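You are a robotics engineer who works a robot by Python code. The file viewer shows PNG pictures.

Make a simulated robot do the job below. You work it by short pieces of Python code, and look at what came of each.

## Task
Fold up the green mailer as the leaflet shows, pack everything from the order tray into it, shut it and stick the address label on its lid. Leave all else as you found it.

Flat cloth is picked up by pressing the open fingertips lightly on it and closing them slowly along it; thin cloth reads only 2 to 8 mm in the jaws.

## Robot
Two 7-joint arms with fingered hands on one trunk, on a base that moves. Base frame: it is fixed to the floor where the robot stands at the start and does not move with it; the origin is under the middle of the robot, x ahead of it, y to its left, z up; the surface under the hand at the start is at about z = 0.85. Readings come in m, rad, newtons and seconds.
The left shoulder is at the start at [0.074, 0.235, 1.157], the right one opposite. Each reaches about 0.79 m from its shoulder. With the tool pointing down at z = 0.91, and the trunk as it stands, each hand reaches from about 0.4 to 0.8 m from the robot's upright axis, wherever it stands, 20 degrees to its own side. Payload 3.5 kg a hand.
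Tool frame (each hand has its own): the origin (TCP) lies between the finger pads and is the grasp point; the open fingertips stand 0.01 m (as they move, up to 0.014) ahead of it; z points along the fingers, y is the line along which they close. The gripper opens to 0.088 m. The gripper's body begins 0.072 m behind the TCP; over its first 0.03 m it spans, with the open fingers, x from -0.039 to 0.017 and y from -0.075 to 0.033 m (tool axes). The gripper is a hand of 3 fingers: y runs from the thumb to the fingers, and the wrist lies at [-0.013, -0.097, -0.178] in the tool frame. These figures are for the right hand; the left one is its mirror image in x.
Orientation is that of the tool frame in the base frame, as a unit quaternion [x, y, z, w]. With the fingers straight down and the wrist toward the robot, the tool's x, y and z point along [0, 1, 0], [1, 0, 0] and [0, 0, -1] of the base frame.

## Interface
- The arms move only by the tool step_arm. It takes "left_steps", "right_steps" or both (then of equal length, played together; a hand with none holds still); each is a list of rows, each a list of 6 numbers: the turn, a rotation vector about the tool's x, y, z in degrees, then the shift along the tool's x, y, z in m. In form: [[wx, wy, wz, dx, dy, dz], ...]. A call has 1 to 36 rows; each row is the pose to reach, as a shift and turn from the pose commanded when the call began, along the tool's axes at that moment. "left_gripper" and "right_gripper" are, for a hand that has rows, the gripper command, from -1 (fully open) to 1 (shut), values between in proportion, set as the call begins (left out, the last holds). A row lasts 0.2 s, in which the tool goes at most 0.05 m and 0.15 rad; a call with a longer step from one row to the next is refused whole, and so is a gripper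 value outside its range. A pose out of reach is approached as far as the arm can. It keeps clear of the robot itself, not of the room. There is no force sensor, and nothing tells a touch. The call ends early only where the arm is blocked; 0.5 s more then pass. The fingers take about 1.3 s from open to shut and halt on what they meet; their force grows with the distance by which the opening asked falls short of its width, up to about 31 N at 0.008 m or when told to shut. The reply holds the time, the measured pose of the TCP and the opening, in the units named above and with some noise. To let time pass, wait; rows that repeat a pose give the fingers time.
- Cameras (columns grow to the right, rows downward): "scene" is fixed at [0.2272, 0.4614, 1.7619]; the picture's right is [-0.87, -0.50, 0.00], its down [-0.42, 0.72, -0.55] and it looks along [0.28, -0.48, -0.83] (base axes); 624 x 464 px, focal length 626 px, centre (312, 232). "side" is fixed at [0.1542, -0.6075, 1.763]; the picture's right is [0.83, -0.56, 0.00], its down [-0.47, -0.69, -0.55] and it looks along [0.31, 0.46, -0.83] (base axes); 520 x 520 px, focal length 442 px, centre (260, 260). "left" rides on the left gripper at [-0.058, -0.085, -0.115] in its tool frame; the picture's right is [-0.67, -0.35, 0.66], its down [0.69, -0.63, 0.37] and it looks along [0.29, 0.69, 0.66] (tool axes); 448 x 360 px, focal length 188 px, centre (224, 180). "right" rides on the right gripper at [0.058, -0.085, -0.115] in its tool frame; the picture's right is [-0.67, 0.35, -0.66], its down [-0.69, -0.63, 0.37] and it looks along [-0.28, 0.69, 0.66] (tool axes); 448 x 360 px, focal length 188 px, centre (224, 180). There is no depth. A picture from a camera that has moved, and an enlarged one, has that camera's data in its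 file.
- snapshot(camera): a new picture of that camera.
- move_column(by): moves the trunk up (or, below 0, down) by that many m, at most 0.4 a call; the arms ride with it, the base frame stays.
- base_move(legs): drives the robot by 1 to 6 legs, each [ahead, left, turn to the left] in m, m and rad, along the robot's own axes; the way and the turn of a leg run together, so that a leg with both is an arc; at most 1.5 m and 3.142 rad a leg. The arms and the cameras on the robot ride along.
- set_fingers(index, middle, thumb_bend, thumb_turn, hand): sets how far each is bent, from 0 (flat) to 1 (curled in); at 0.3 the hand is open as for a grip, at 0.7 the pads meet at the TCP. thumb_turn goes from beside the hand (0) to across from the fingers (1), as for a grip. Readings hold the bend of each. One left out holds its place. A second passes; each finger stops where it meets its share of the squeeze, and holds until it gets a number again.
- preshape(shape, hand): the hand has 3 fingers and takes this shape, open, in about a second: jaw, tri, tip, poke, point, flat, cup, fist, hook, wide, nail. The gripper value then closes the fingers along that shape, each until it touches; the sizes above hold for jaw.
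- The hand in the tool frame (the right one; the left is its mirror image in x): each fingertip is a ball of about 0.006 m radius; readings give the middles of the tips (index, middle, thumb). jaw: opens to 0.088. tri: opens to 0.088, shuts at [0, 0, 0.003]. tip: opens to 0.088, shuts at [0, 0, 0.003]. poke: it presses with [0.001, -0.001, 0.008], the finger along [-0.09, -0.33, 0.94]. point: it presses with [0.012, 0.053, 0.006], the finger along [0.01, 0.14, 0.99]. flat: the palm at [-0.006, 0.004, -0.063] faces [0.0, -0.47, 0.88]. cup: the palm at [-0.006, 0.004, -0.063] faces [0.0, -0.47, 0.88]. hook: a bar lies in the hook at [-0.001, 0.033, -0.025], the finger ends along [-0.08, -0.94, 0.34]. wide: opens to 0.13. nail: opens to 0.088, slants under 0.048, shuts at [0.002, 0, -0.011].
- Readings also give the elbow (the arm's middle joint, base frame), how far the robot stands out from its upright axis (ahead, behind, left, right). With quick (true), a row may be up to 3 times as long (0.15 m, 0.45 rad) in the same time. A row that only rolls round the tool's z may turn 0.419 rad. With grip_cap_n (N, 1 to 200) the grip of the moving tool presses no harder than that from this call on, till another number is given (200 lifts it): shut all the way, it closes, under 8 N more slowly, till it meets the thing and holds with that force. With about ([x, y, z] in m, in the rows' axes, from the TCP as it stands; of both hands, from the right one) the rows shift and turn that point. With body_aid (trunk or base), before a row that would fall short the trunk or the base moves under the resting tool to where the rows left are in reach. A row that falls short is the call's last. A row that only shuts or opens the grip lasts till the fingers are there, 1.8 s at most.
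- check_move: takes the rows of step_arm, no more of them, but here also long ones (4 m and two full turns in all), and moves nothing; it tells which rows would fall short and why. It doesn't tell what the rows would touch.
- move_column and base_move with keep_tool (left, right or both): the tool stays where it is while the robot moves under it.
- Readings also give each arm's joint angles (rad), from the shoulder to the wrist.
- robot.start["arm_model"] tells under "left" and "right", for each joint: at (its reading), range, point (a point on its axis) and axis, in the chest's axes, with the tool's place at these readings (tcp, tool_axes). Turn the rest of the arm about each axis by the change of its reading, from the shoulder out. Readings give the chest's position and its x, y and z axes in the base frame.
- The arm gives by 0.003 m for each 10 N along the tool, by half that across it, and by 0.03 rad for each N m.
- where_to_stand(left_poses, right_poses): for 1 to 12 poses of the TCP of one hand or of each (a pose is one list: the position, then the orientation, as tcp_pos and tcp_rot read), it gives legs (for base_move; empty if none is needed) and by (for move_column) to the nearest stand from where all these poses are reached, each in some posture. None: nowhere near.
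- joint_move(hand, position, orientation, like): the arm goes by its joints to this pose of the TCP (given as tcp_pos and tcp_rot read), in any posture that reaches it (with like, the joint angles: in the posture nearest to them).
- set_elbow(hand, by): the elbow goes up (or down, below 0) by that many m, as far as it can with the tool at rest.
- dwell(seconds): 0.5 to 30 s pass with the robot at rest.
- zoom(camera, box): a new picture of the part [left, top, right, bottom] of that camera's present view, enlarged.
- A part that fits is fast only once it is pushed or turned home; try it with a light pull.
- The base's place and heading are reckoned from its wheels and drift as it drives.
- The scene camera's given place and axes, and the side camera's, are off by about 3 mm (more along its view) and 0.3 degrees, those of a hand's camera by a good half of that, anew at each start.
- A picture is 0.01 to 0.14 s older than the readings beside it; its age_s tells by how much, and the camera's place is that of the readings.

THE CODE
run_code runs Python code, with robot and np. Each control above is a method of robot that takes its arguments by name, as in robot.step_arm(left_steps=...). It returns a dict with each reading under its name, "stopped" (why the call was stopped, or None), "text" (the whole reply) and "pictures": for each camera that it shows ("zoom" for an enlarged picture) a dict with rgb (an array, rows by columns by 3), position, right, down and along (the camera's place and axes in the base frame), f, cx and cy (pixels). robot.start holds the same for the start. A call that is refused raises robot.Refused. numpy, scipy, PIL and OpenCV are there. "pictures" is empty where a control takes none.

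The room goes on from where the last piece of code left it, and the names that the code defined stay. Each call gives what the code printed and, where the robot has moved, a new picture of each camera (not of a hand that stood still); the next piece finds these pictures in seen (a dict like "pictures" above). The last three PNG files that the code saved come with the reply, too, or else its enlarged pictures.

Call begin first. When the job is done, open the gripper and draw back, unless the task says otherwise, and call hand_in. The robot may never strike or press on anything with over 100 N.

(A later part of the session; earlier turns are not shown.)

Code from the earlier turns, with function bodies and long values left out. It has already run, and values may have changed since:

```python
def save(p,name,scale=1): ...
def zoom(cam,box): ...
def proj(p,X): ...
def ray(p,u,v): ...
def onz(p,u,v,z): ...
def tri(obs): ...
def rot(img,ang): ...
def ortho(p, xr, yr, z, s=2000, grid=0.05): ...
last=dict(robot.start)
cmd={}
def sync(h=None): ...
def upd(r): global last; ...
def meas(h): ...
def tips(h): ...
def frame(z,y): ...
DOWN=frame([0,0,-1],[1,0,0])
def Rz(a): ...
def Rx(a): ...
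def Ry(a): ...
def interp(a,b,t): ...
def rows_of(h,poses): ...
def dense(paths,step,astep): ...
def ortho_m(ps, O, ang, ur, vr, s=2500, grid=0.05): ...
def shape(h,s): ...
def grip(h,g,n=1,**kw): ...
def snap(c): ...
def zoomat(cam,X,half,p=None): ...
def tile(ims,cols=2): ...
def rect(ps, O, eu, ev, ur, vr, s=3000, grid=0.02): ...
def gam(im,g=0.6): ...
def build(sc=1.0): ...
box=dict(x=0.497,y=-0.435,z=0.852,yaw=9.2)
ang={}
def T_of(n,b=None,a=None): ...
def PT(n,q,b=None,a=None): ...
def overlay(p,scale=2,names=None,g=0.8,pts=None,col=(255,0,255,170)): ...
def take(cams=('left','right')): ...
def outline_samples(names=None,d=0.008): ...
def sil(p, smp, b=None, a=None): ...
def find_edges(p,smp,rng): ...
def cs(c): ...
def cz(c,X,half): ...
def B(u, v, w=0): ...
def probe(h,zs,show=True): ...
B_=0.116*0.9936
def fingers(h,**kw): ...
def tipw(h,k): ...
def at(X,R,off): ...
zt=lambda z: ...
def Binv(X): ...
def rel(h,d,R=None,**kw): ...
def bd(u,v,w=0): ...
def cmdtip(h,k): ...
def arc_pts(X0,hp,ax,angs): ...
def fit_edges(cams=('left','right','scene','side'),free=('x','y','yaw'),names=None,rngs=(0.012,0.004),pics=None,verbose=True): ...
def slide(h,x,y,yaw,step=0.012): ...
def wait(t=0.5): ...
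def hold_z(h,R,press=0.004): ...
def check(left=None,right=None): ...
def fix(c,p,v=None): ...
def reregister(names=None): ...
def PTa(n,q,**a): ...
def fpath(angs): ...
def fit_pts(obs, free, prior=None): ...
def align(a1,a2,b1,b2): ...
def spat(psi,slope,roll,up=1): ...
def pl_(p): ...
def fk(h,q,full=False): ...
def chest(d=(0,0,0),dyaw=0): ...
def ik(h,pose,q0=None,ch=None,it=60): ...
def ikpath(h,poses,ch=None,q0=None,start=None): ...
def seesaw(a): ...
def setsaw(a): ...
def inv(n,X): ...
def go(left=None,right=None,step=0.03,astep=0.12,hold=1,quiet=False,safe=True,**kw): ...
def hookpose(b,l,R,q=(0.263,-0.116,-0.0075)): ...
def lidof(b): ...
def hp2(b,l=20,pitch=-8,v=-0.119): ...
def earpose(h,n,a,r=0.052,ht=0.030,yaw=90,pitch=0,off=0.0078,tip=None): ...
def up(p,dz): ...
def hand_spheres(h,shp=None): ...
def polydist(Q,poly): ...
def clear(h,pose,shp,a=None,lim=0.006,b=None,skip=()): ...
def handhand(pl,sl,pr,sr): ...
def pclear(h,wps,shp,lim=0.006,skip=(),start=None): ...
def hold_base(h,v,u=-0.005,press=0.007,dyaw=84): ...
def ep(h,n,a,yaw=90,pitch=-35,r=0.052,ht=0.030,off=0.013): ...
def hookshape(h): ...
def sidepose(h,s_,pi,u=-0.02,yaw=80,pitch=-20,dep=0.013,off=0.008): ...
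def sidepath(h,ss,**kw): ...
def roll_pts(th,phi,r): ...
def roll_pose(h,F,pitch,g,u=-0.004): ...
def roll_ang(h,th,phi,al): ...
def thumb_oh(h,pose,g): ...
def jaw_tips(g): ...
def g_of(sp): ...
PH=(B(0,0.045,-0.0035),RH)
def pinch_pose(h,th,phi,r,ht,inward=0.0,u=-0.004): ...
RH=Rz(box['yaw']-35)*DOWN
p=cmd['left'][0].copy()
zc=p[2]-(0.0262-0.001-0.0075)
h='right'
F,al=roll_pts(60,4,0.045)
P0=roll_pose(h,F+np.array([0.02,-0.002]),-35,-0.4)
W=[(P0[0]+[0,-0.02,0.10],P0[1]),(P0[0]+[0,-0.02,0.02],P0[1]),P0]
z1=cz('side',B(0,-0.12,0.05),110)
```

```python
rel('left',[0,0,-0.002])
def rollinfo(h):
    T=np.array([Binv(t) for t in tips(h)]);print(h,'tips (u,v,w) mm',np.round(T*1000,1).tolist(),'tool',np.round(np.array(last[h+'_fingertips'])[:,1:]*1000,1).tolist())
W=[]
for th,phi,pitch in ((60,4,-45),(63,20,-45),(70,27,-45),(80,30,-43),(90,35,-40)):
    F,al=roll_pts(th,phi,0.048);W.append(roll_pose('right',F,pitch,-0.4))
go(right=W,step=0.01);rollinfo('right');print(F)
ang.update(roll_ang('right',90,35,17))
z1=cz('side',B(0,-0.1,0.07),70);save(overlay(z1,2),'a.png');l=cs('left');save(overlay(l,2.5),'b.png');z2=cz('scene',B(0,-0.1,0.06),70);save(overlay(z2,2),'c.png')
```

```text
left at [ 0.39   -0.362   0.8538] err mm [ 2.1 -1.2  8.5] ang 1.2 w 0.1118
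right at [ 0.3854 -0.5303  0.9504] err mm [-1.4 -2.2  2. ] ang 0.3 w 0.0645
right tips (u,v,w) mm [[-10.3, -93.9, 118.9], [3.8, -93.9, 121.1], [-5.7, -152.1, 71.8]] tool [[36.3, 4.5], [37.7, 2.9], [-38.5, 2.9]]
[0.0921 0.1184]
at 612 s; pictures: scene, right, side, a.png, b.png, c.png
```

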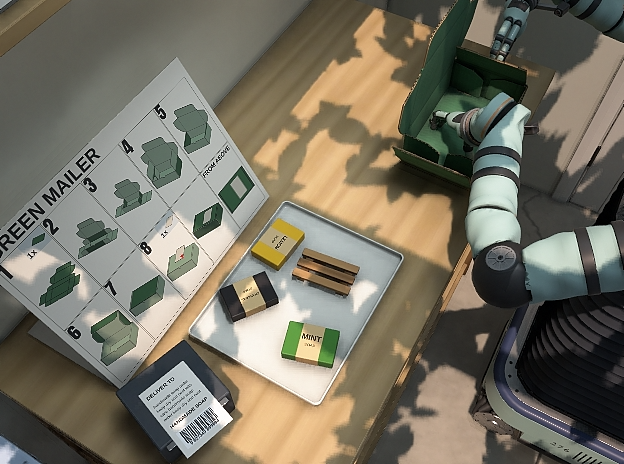

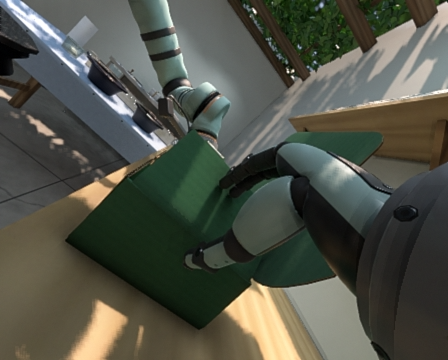

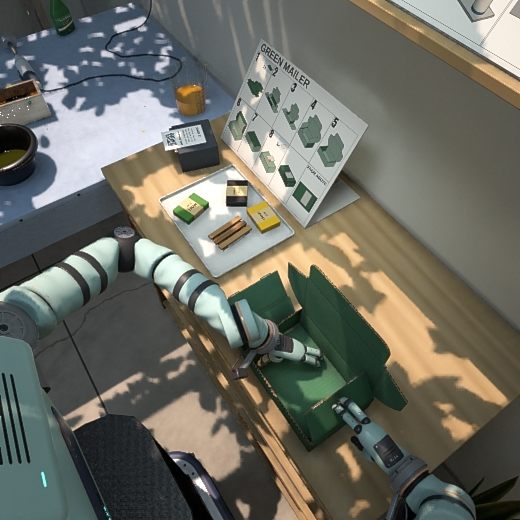

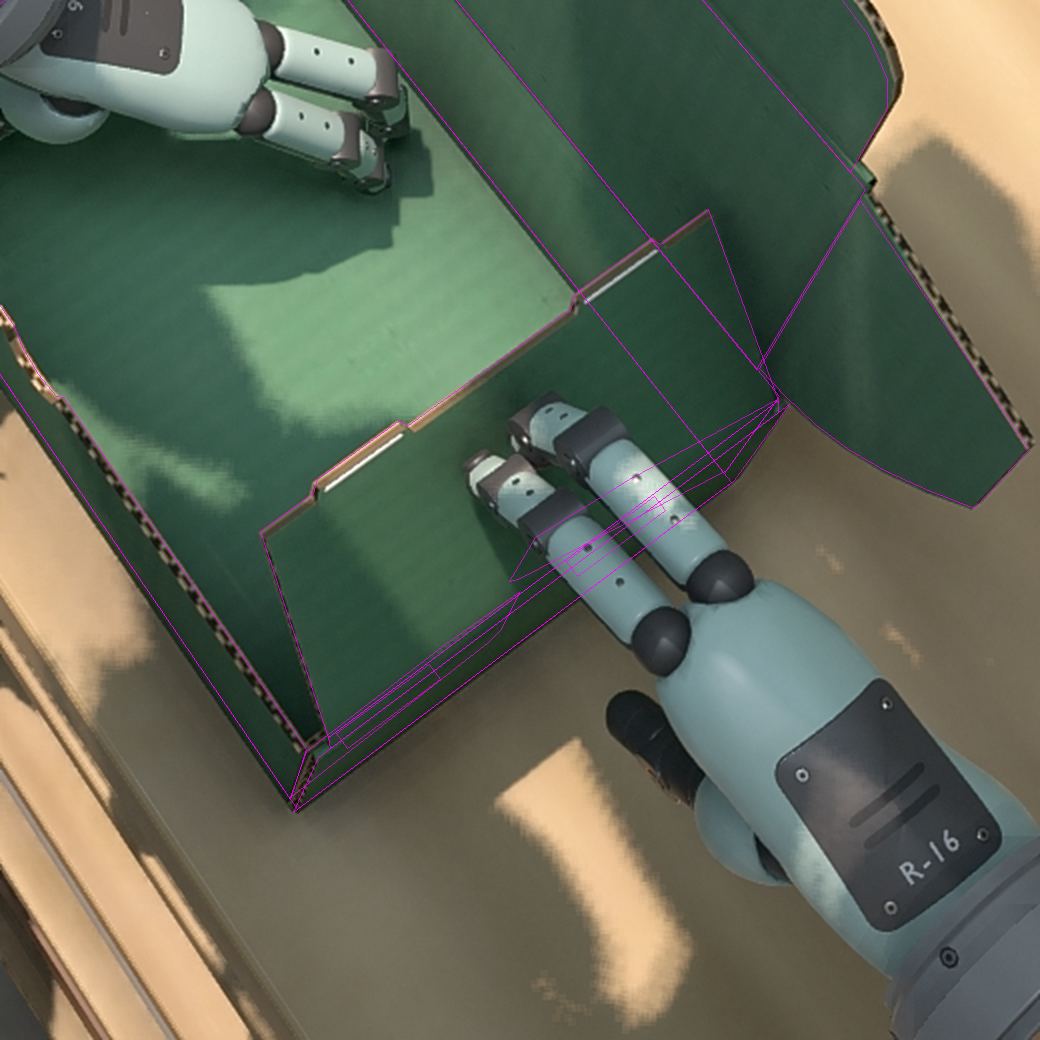

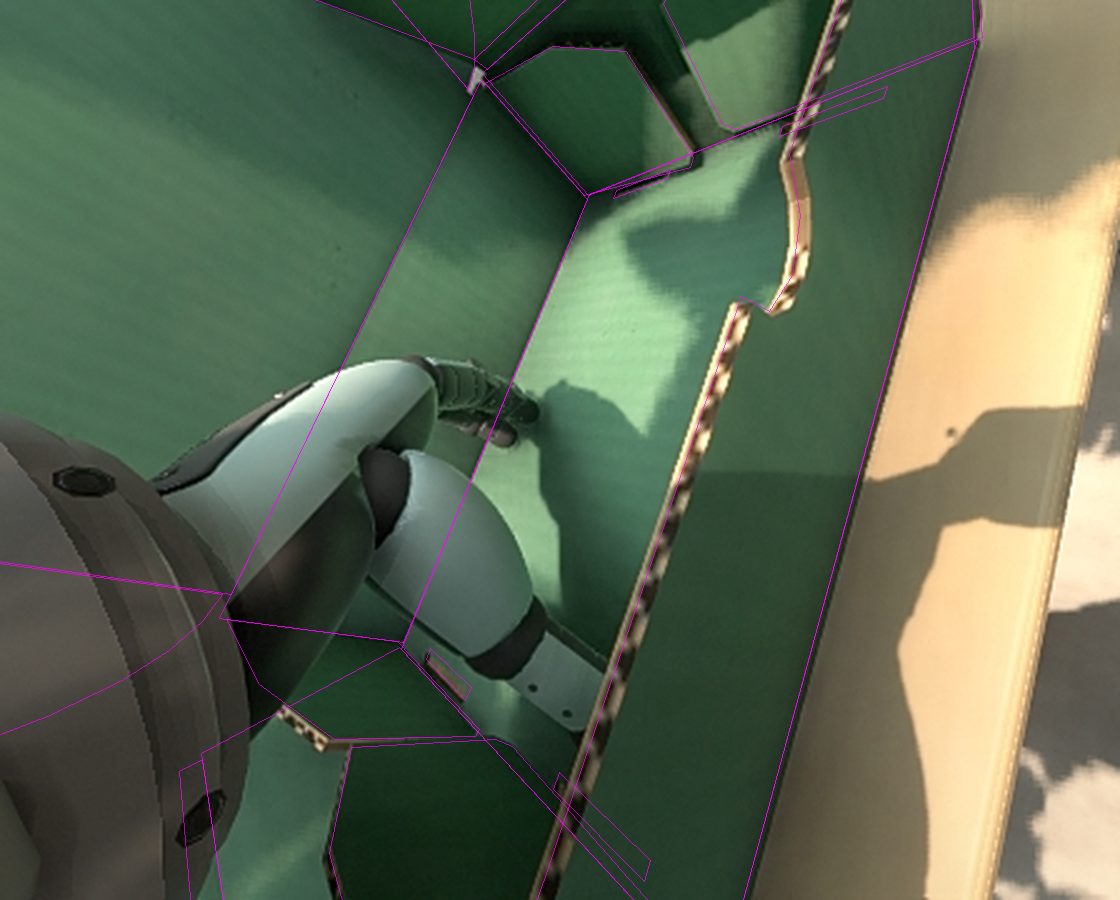

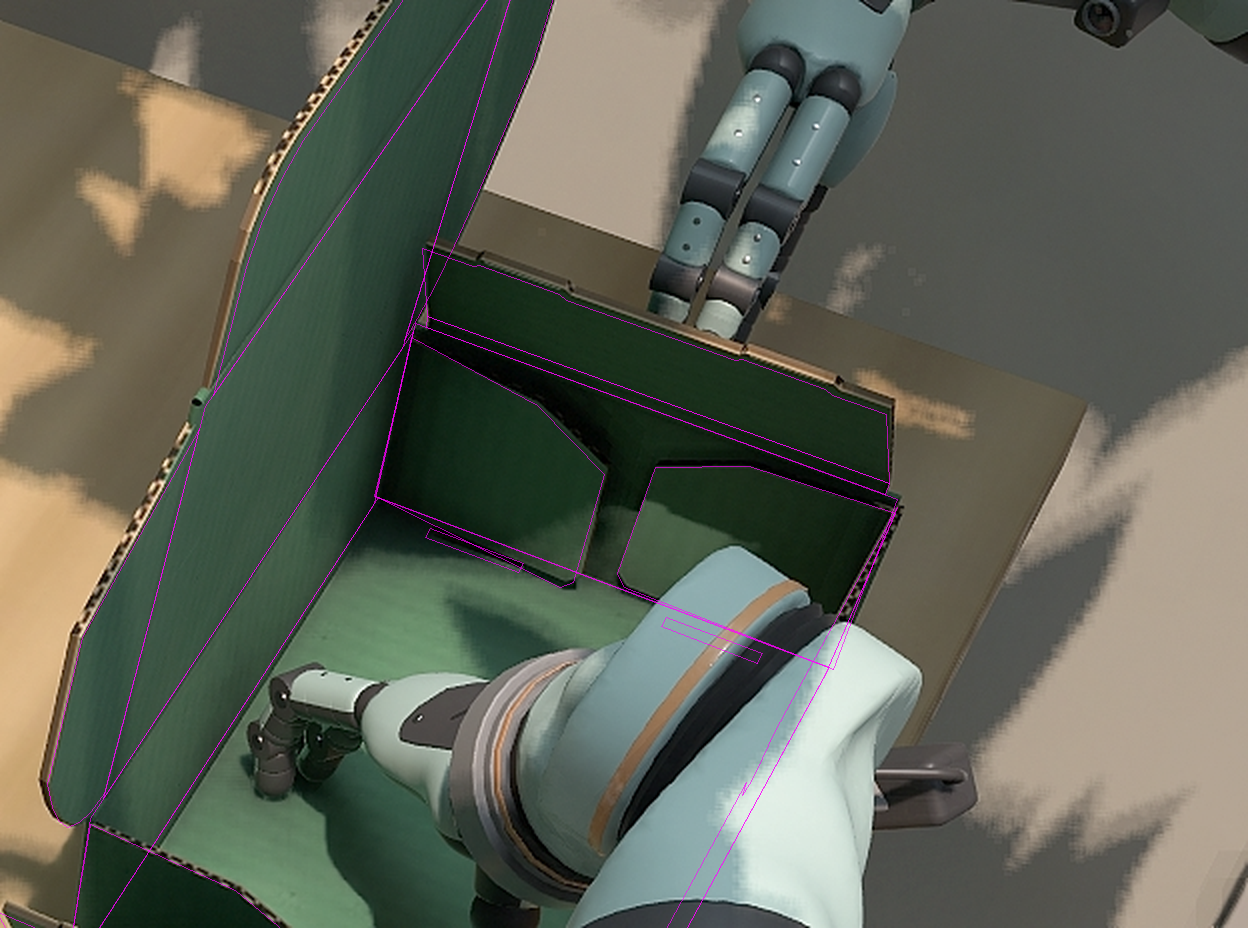

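```python
W=[]
for phi,pitch in ((50,-40),(65,-40),(80,-39),(90,-37)):
    F,al=roll_pts(90,phi,0.046);W.append(roll_pose('right',F,pitch,-0.4))
go(right=W,step=0.008);rollinfo('right');print(F,thumb_oh('right',W[-1],-0.4))
ang.update(roll_ang('right',90,90,al))
def look3(s=-1):
    z1=cz('side',B(0,s*0.1,0.05),60);save(overlay(z1,2),'a.png');z2=cz('scene',B(0,s*0.1,0.05),60);save(overlay(z2,2),'b.png')
    save(tile([overlay(cs('left'),1.6),overlay(cs('right'),1.6)]),'c.png')
look3()
```

```text
right at [ 0.3851 -0.503   0.9132] err mm [-1.7 -1.8  1.9] ang 0.3 w 0.0648
right tips (u,v,w) mm [[-10.2, -66.3, 82.1], [3.7, -64.2, 82.2], [-6.1, -126.2, 36.2]] tool [[37.0, 2.4], [38.7, 3.6], [-38.5, 2.9]]
[0.0641 0.0797] [0.1233 0.0351]
at 614 s; pictures: scene, right, side, a.png, b.png, c.png
```

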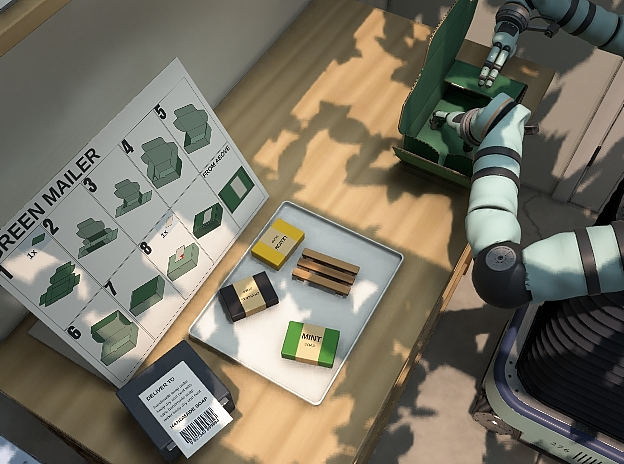

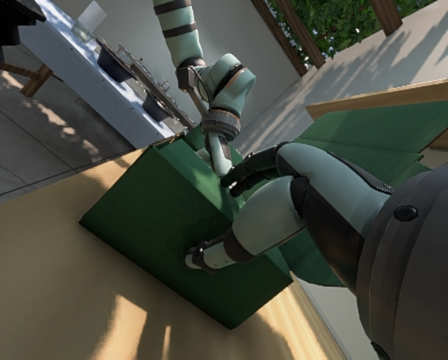

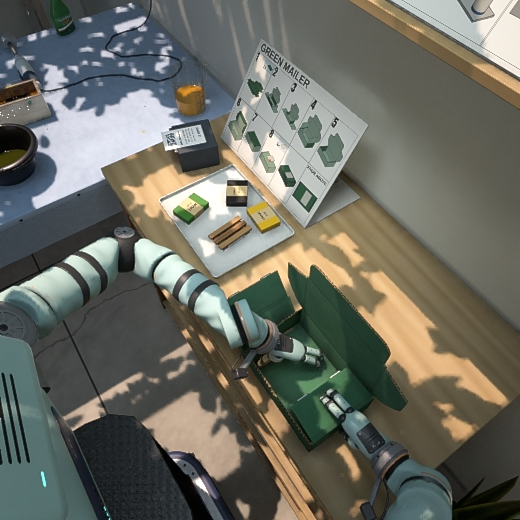

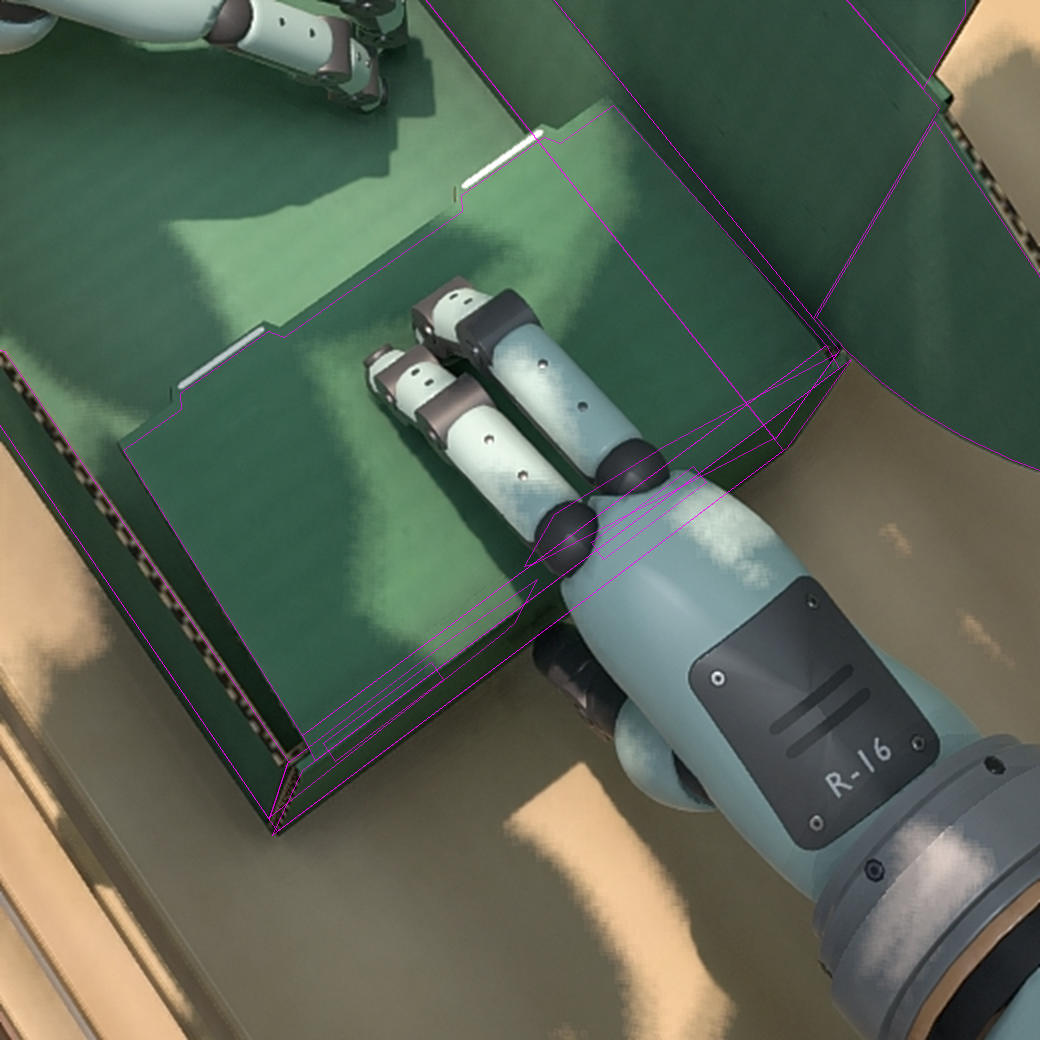

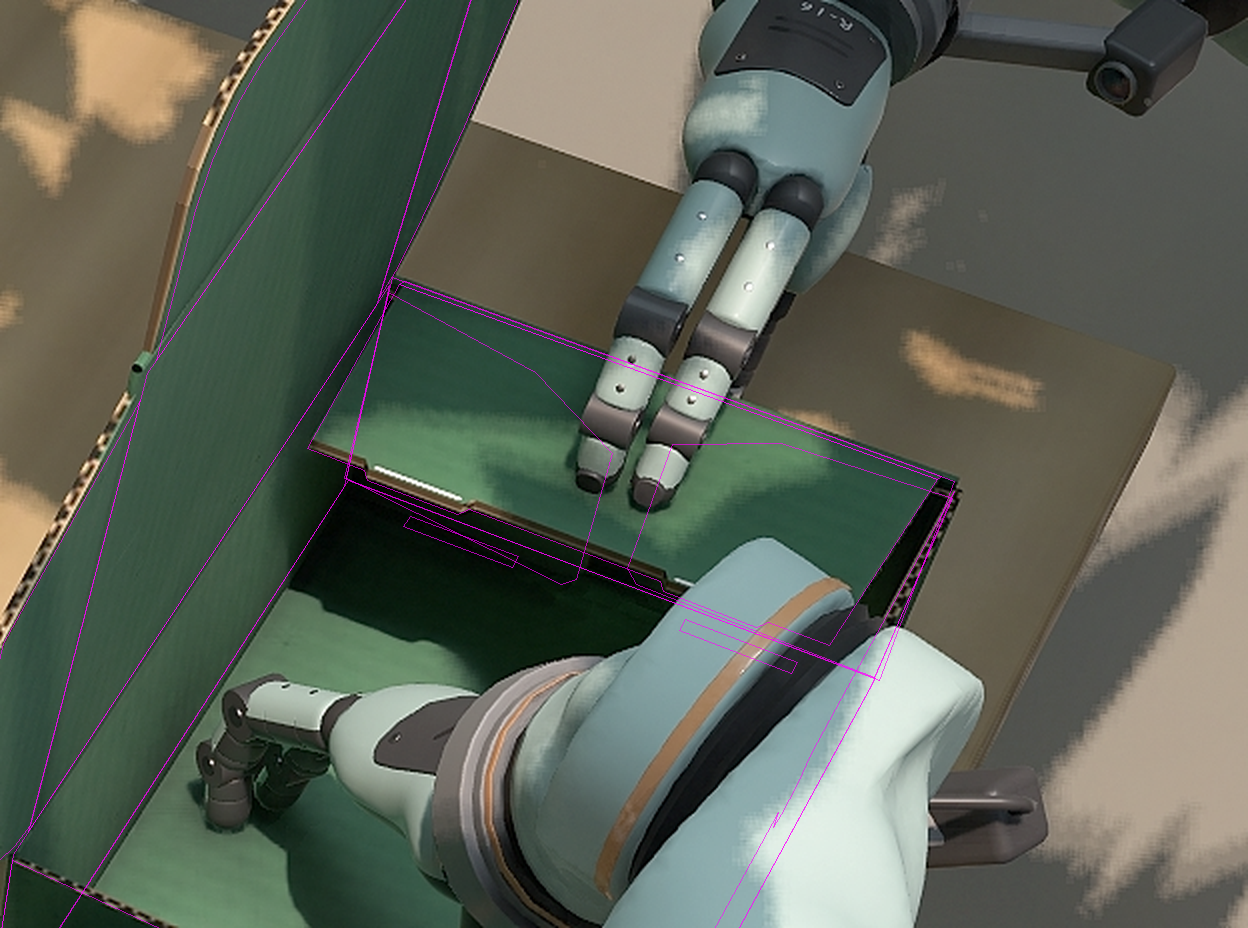

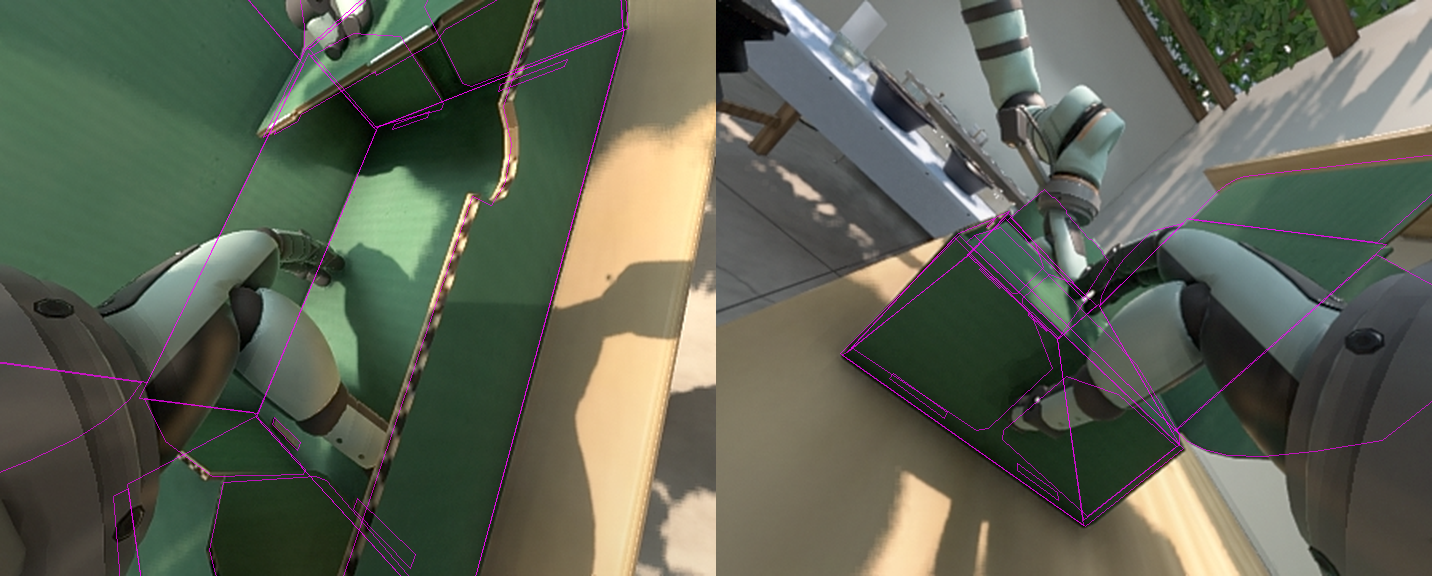

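```python
def roll_step(h,phi,r,ht,inward=0.002,shift=0.002,dz=-0.002):
    P,g,pitch,al=pinch_pose(h,90,phi,r,ht,inward=inward)
    s=1 if h=='left' else -1
    P=(P[0]+Rz(box['yaw']).apply([0,-s*shift,dz]),P[1])
    go(**{h:P,h+'_gripper':float(min(g,1))},step=0.005,astep=0.06,quiet=True,hold=1)
    print('phi',phi,'g %.2f pitch %.0f'%(g,pitch),'err',np.round((meas(h)[0]-P[0])*1000,1),'w',last[h+'_grip_width'],end=' ');rollinfo(h)
    ang.update(roll_ang(h,90,phi,al))
for phi,ht in ((103,.036),(115,.035),(127,.034),(139,.033)):
    roll_step('right',phi,0.046,ht)
look3()
```

```text
phi 103 g -0.21 pitch -29 err [-1.9 -2.8  0.3] w 0.0555 right tips (u,v,w) mm [[-11.3, -63.7, 64.3], [2.6, -63.7, 66.1], [-5.9, -122.7, 33.3]] tool [[32.1, 4.9], [33.0, 3.4], [-34.5, 3.2]]
phi 115 g -0.09 pitch -21 err [-1.9 -1.4  1.7] w 0.0492 right tips (u,v,w) mm [[-10.2, -64.8, 56.5], [3.2, -63.0, 57.4], [-5.8, -121.0, 34.3]] tool [[29.2, 2.9], [31.2, 2.7], [-31.2, 3.0]]
phi 127 g 0.05 pitch -14 err [-2.2 -1.3  2.2] w 0.0416 right tips (u,v,w) mm [[-11.2, -68.6, 46.0], [3.3, -67.7, 47.5], [-5.8, -121.6, 34.1]] tool [[25.6, 3.9], [26.9, 2.8], [-28.7, 2.8]]
phi 139 g 0.20 pitch -7 err [-1.  -2.6  1.2] w 0.0364 right tips (u,v,w) mm [[-9.6, -75.9, 38.0], [4.2, -73.8, 38.5], [-5.4, -121.5, 34.0]] tool [[21.9, 3.1], [24.1, 2.9], [-23.8, 1.1]]
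at 619 s; pictures: scene, right, side, a.png, b.png, c.png
```

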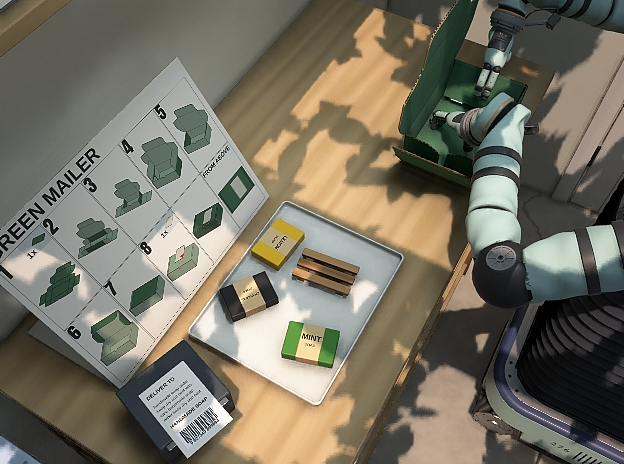

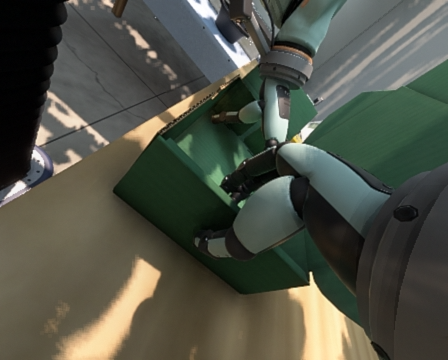

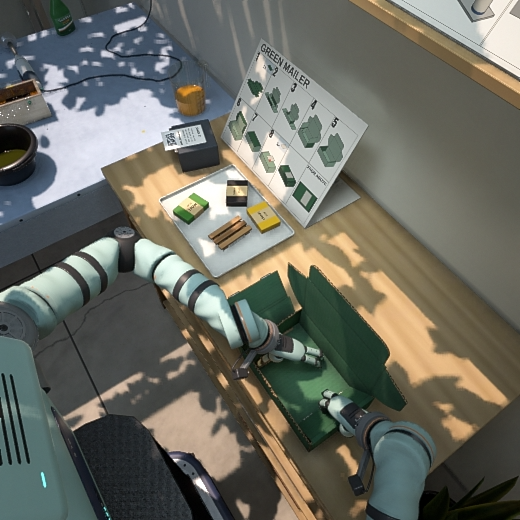

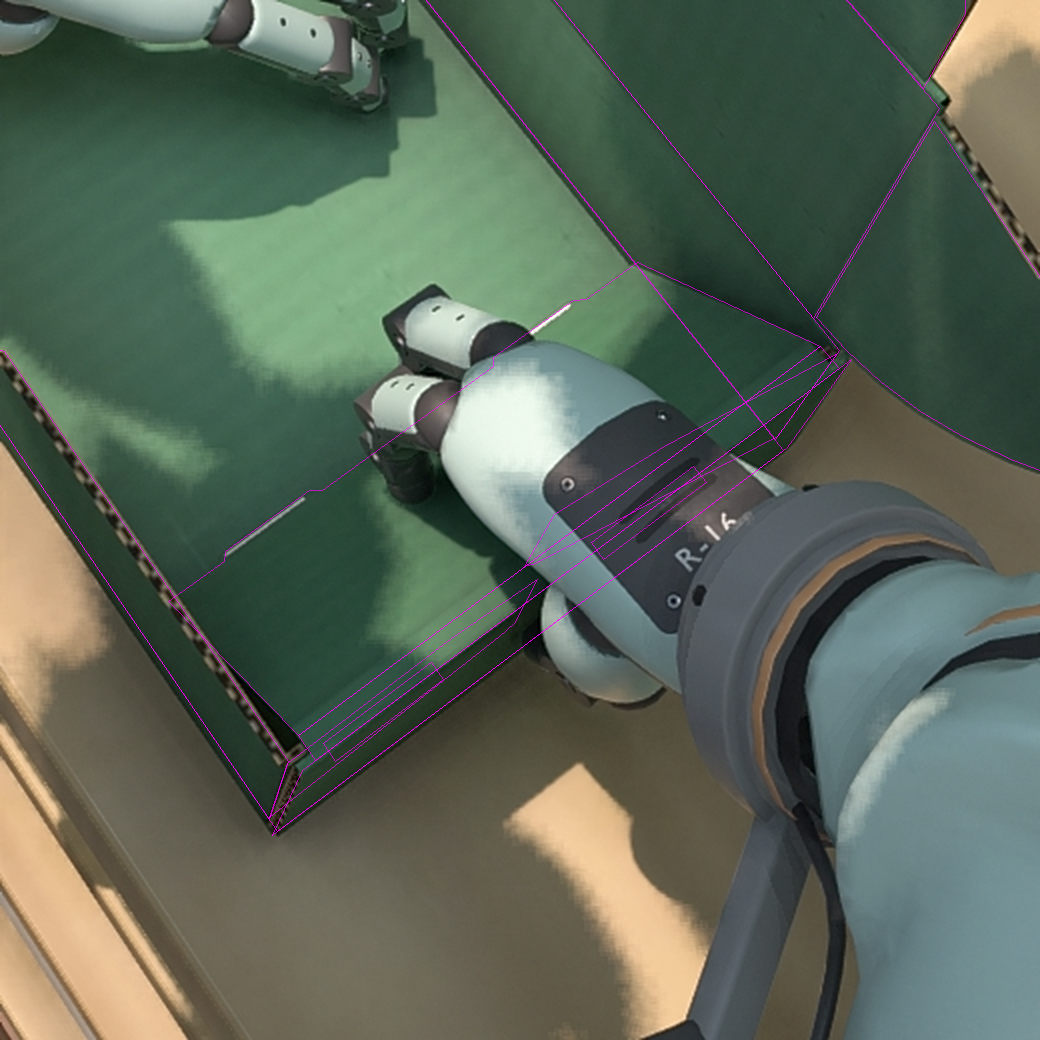

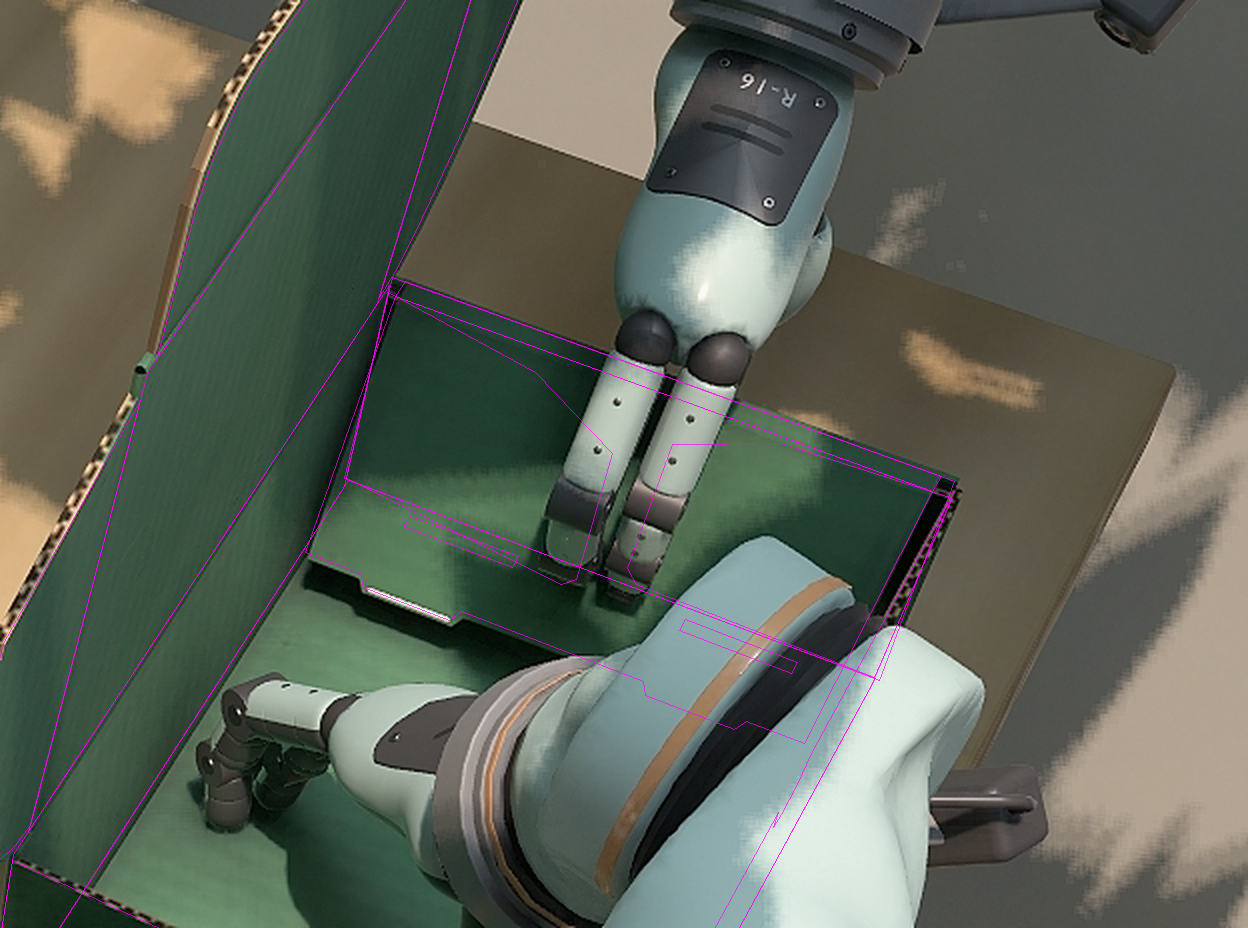

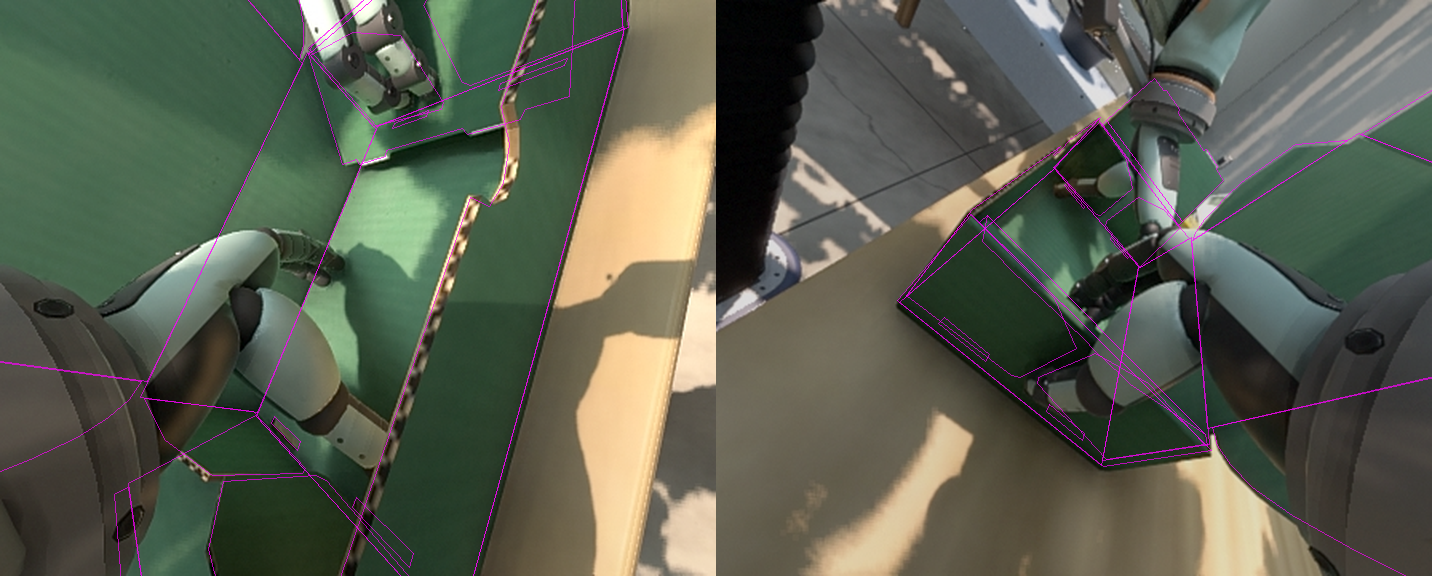

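```python
for phi,ht in ((150,.031),(160,.030),(170,.029)):
    roll_step('right',phi,0.045,ht,inward=0.001)
look3()
```

```text
phi 150 g 0.34 pitch -4 err [-1.  -3.2  2.9] w 0.026 right tips (u,v,w) mm [[-9.9, -86.8, 34.4], [4.4, -84.0, 34.1], [-5.5, -122.4, 32.4]] tool [[15.5, 2.7], [18.3, 3.2], [-20.1, 2.6]]
phi 160 g 0.49 pitch 1 err [-1.2 -1.2  2.1] w 0.0211 right tips (u,v,w) mm [[-10.7, -90.1, 29.7], [4.3, -88.4, 30.2], [-6.0, -120.4, 31.5]] tool [[13.4, 2.7], [15.2, 2.2], [-16.9, 1.6]]
phi 170 g 0.66 pitch 6 err [-0.5  0.9  4.7] w 0.018 right tips (u,v,w) mm [[-9.8, -91.6, 28.7], [4.9, -89.8, 29.4], [-4.3, -121.4, 32.9]] tool [[13.4, 3.0], [15.2, 2.2], [-16.7, 1.9]]
at 623 s; pictures: scene, right, side, a.png, b.png, c.png
```

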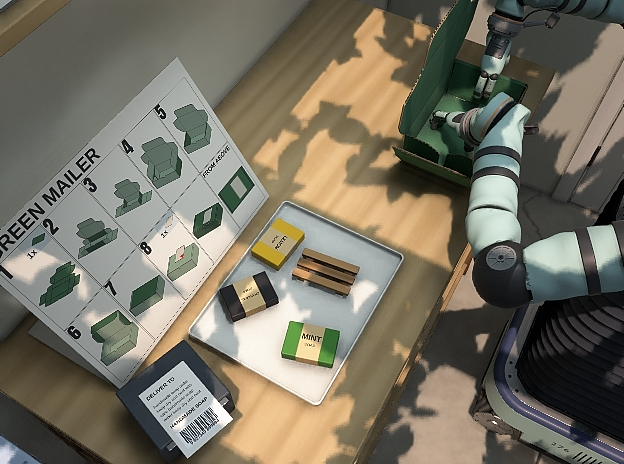

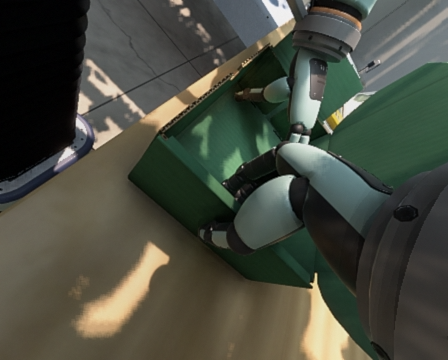

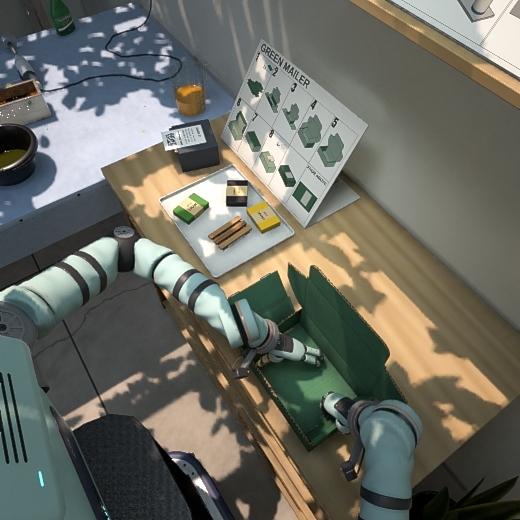

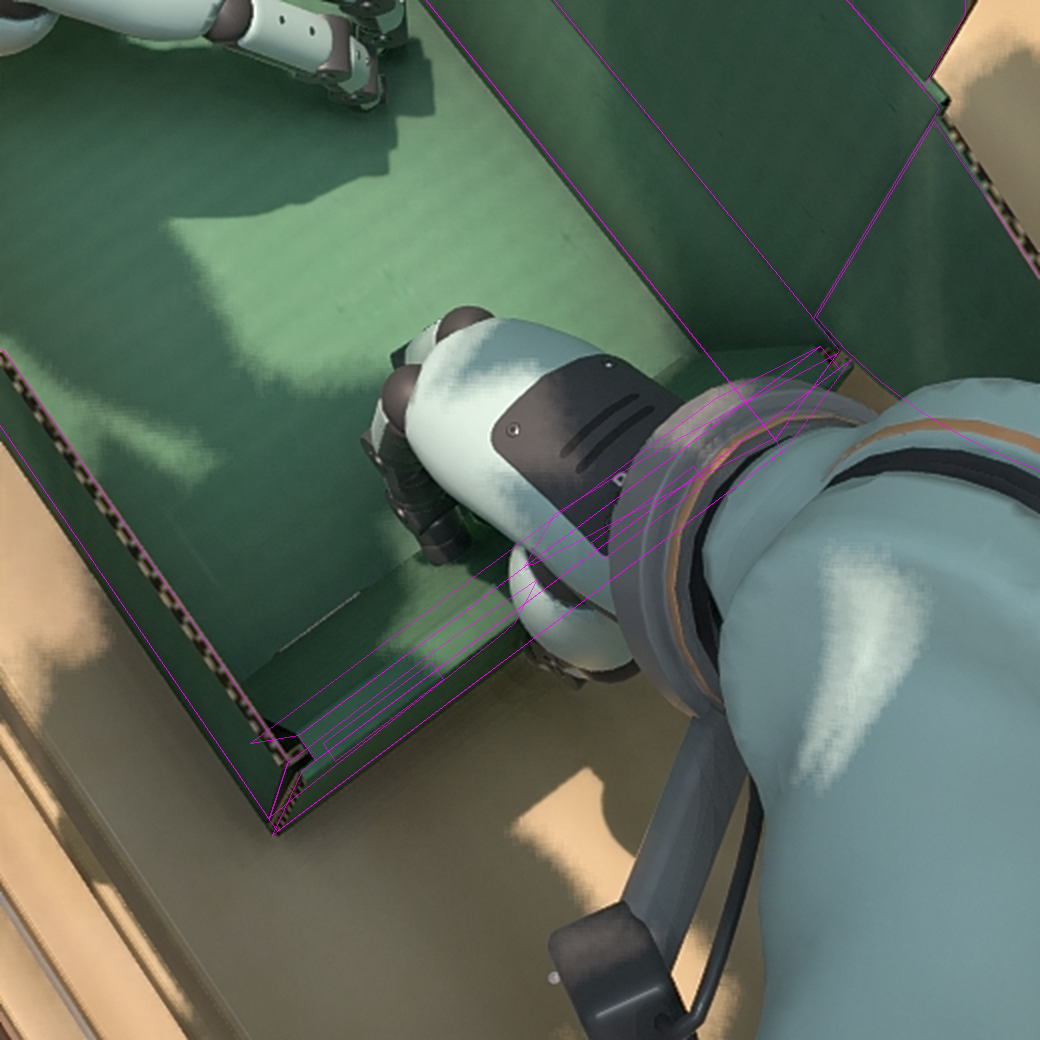

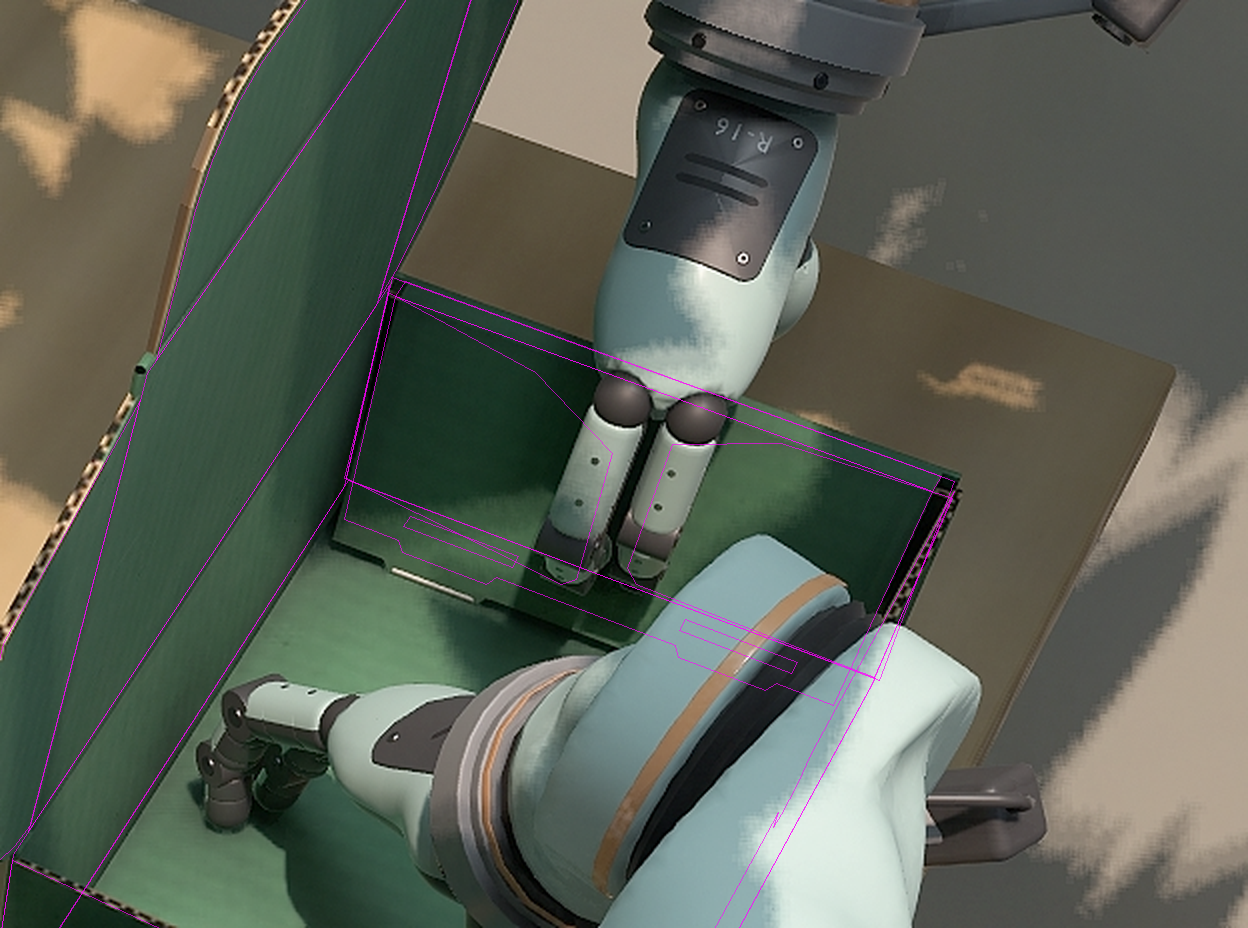

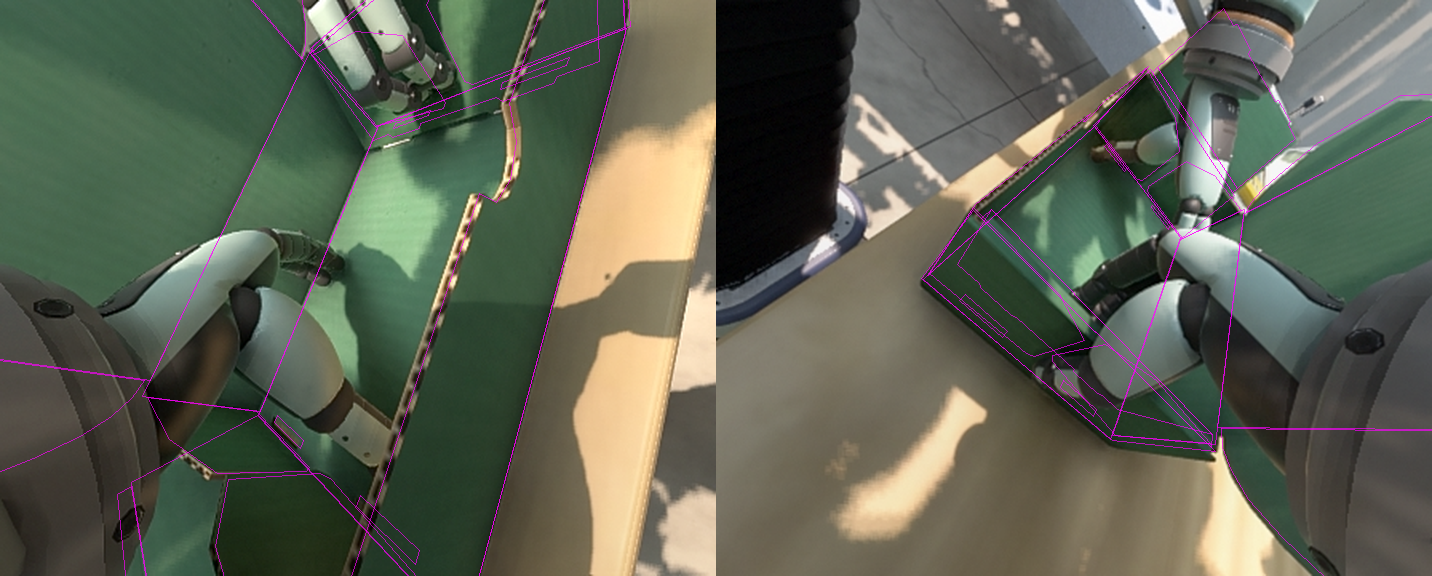

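```python
rel('right',[0,0.002,0.004],quiet=True);rollinfo('right')
grip('right',0.8,n=2);print(np.round((meas('right')[0]-cmd['right'][0])*1000,1));rollinfo('right')
wait(0.5);rollinfo('right')
look3()
```

```text
right tips (u,v,w) mm [[-9.5, -91.5, 29.1], [5.2, -89.7, 29.7], [-3.2, -122.1, 33.5]] tool [[13.4, 3.0], [15.2, 2.2], [-17.4, 1.9]]
right grip 0.8 [0.71, 0.71, 0.64, 1.0] [[0.0049, 0.0047, 0.0005], [-0.008, 0.0063, -0.0018], [0.0001, -0.0101, 0.0007]] 0.0126
[-0.4 -3.4  0.1]
right tips (u,v,w) mm [[-9.3, -102.3, 31.5], [3.6, -100.5, 33.6], [-4.6, -117.1, 32.9]] tool [[4.7, 0.5], [6.3, -1.8], [-10.1, 0.7]]
right tips (u,v,w) mm [[-8.8, -101.8, 30.0], [5.4, -98.1, 29.1], [-4.3, -120.3, 31.7]] tool [[6.1, 1.2], [9.9, 1.7], [-12.5, 1.6]]
at 626 s; pictures: scene, right, side, a.png, b.png, c.png
```

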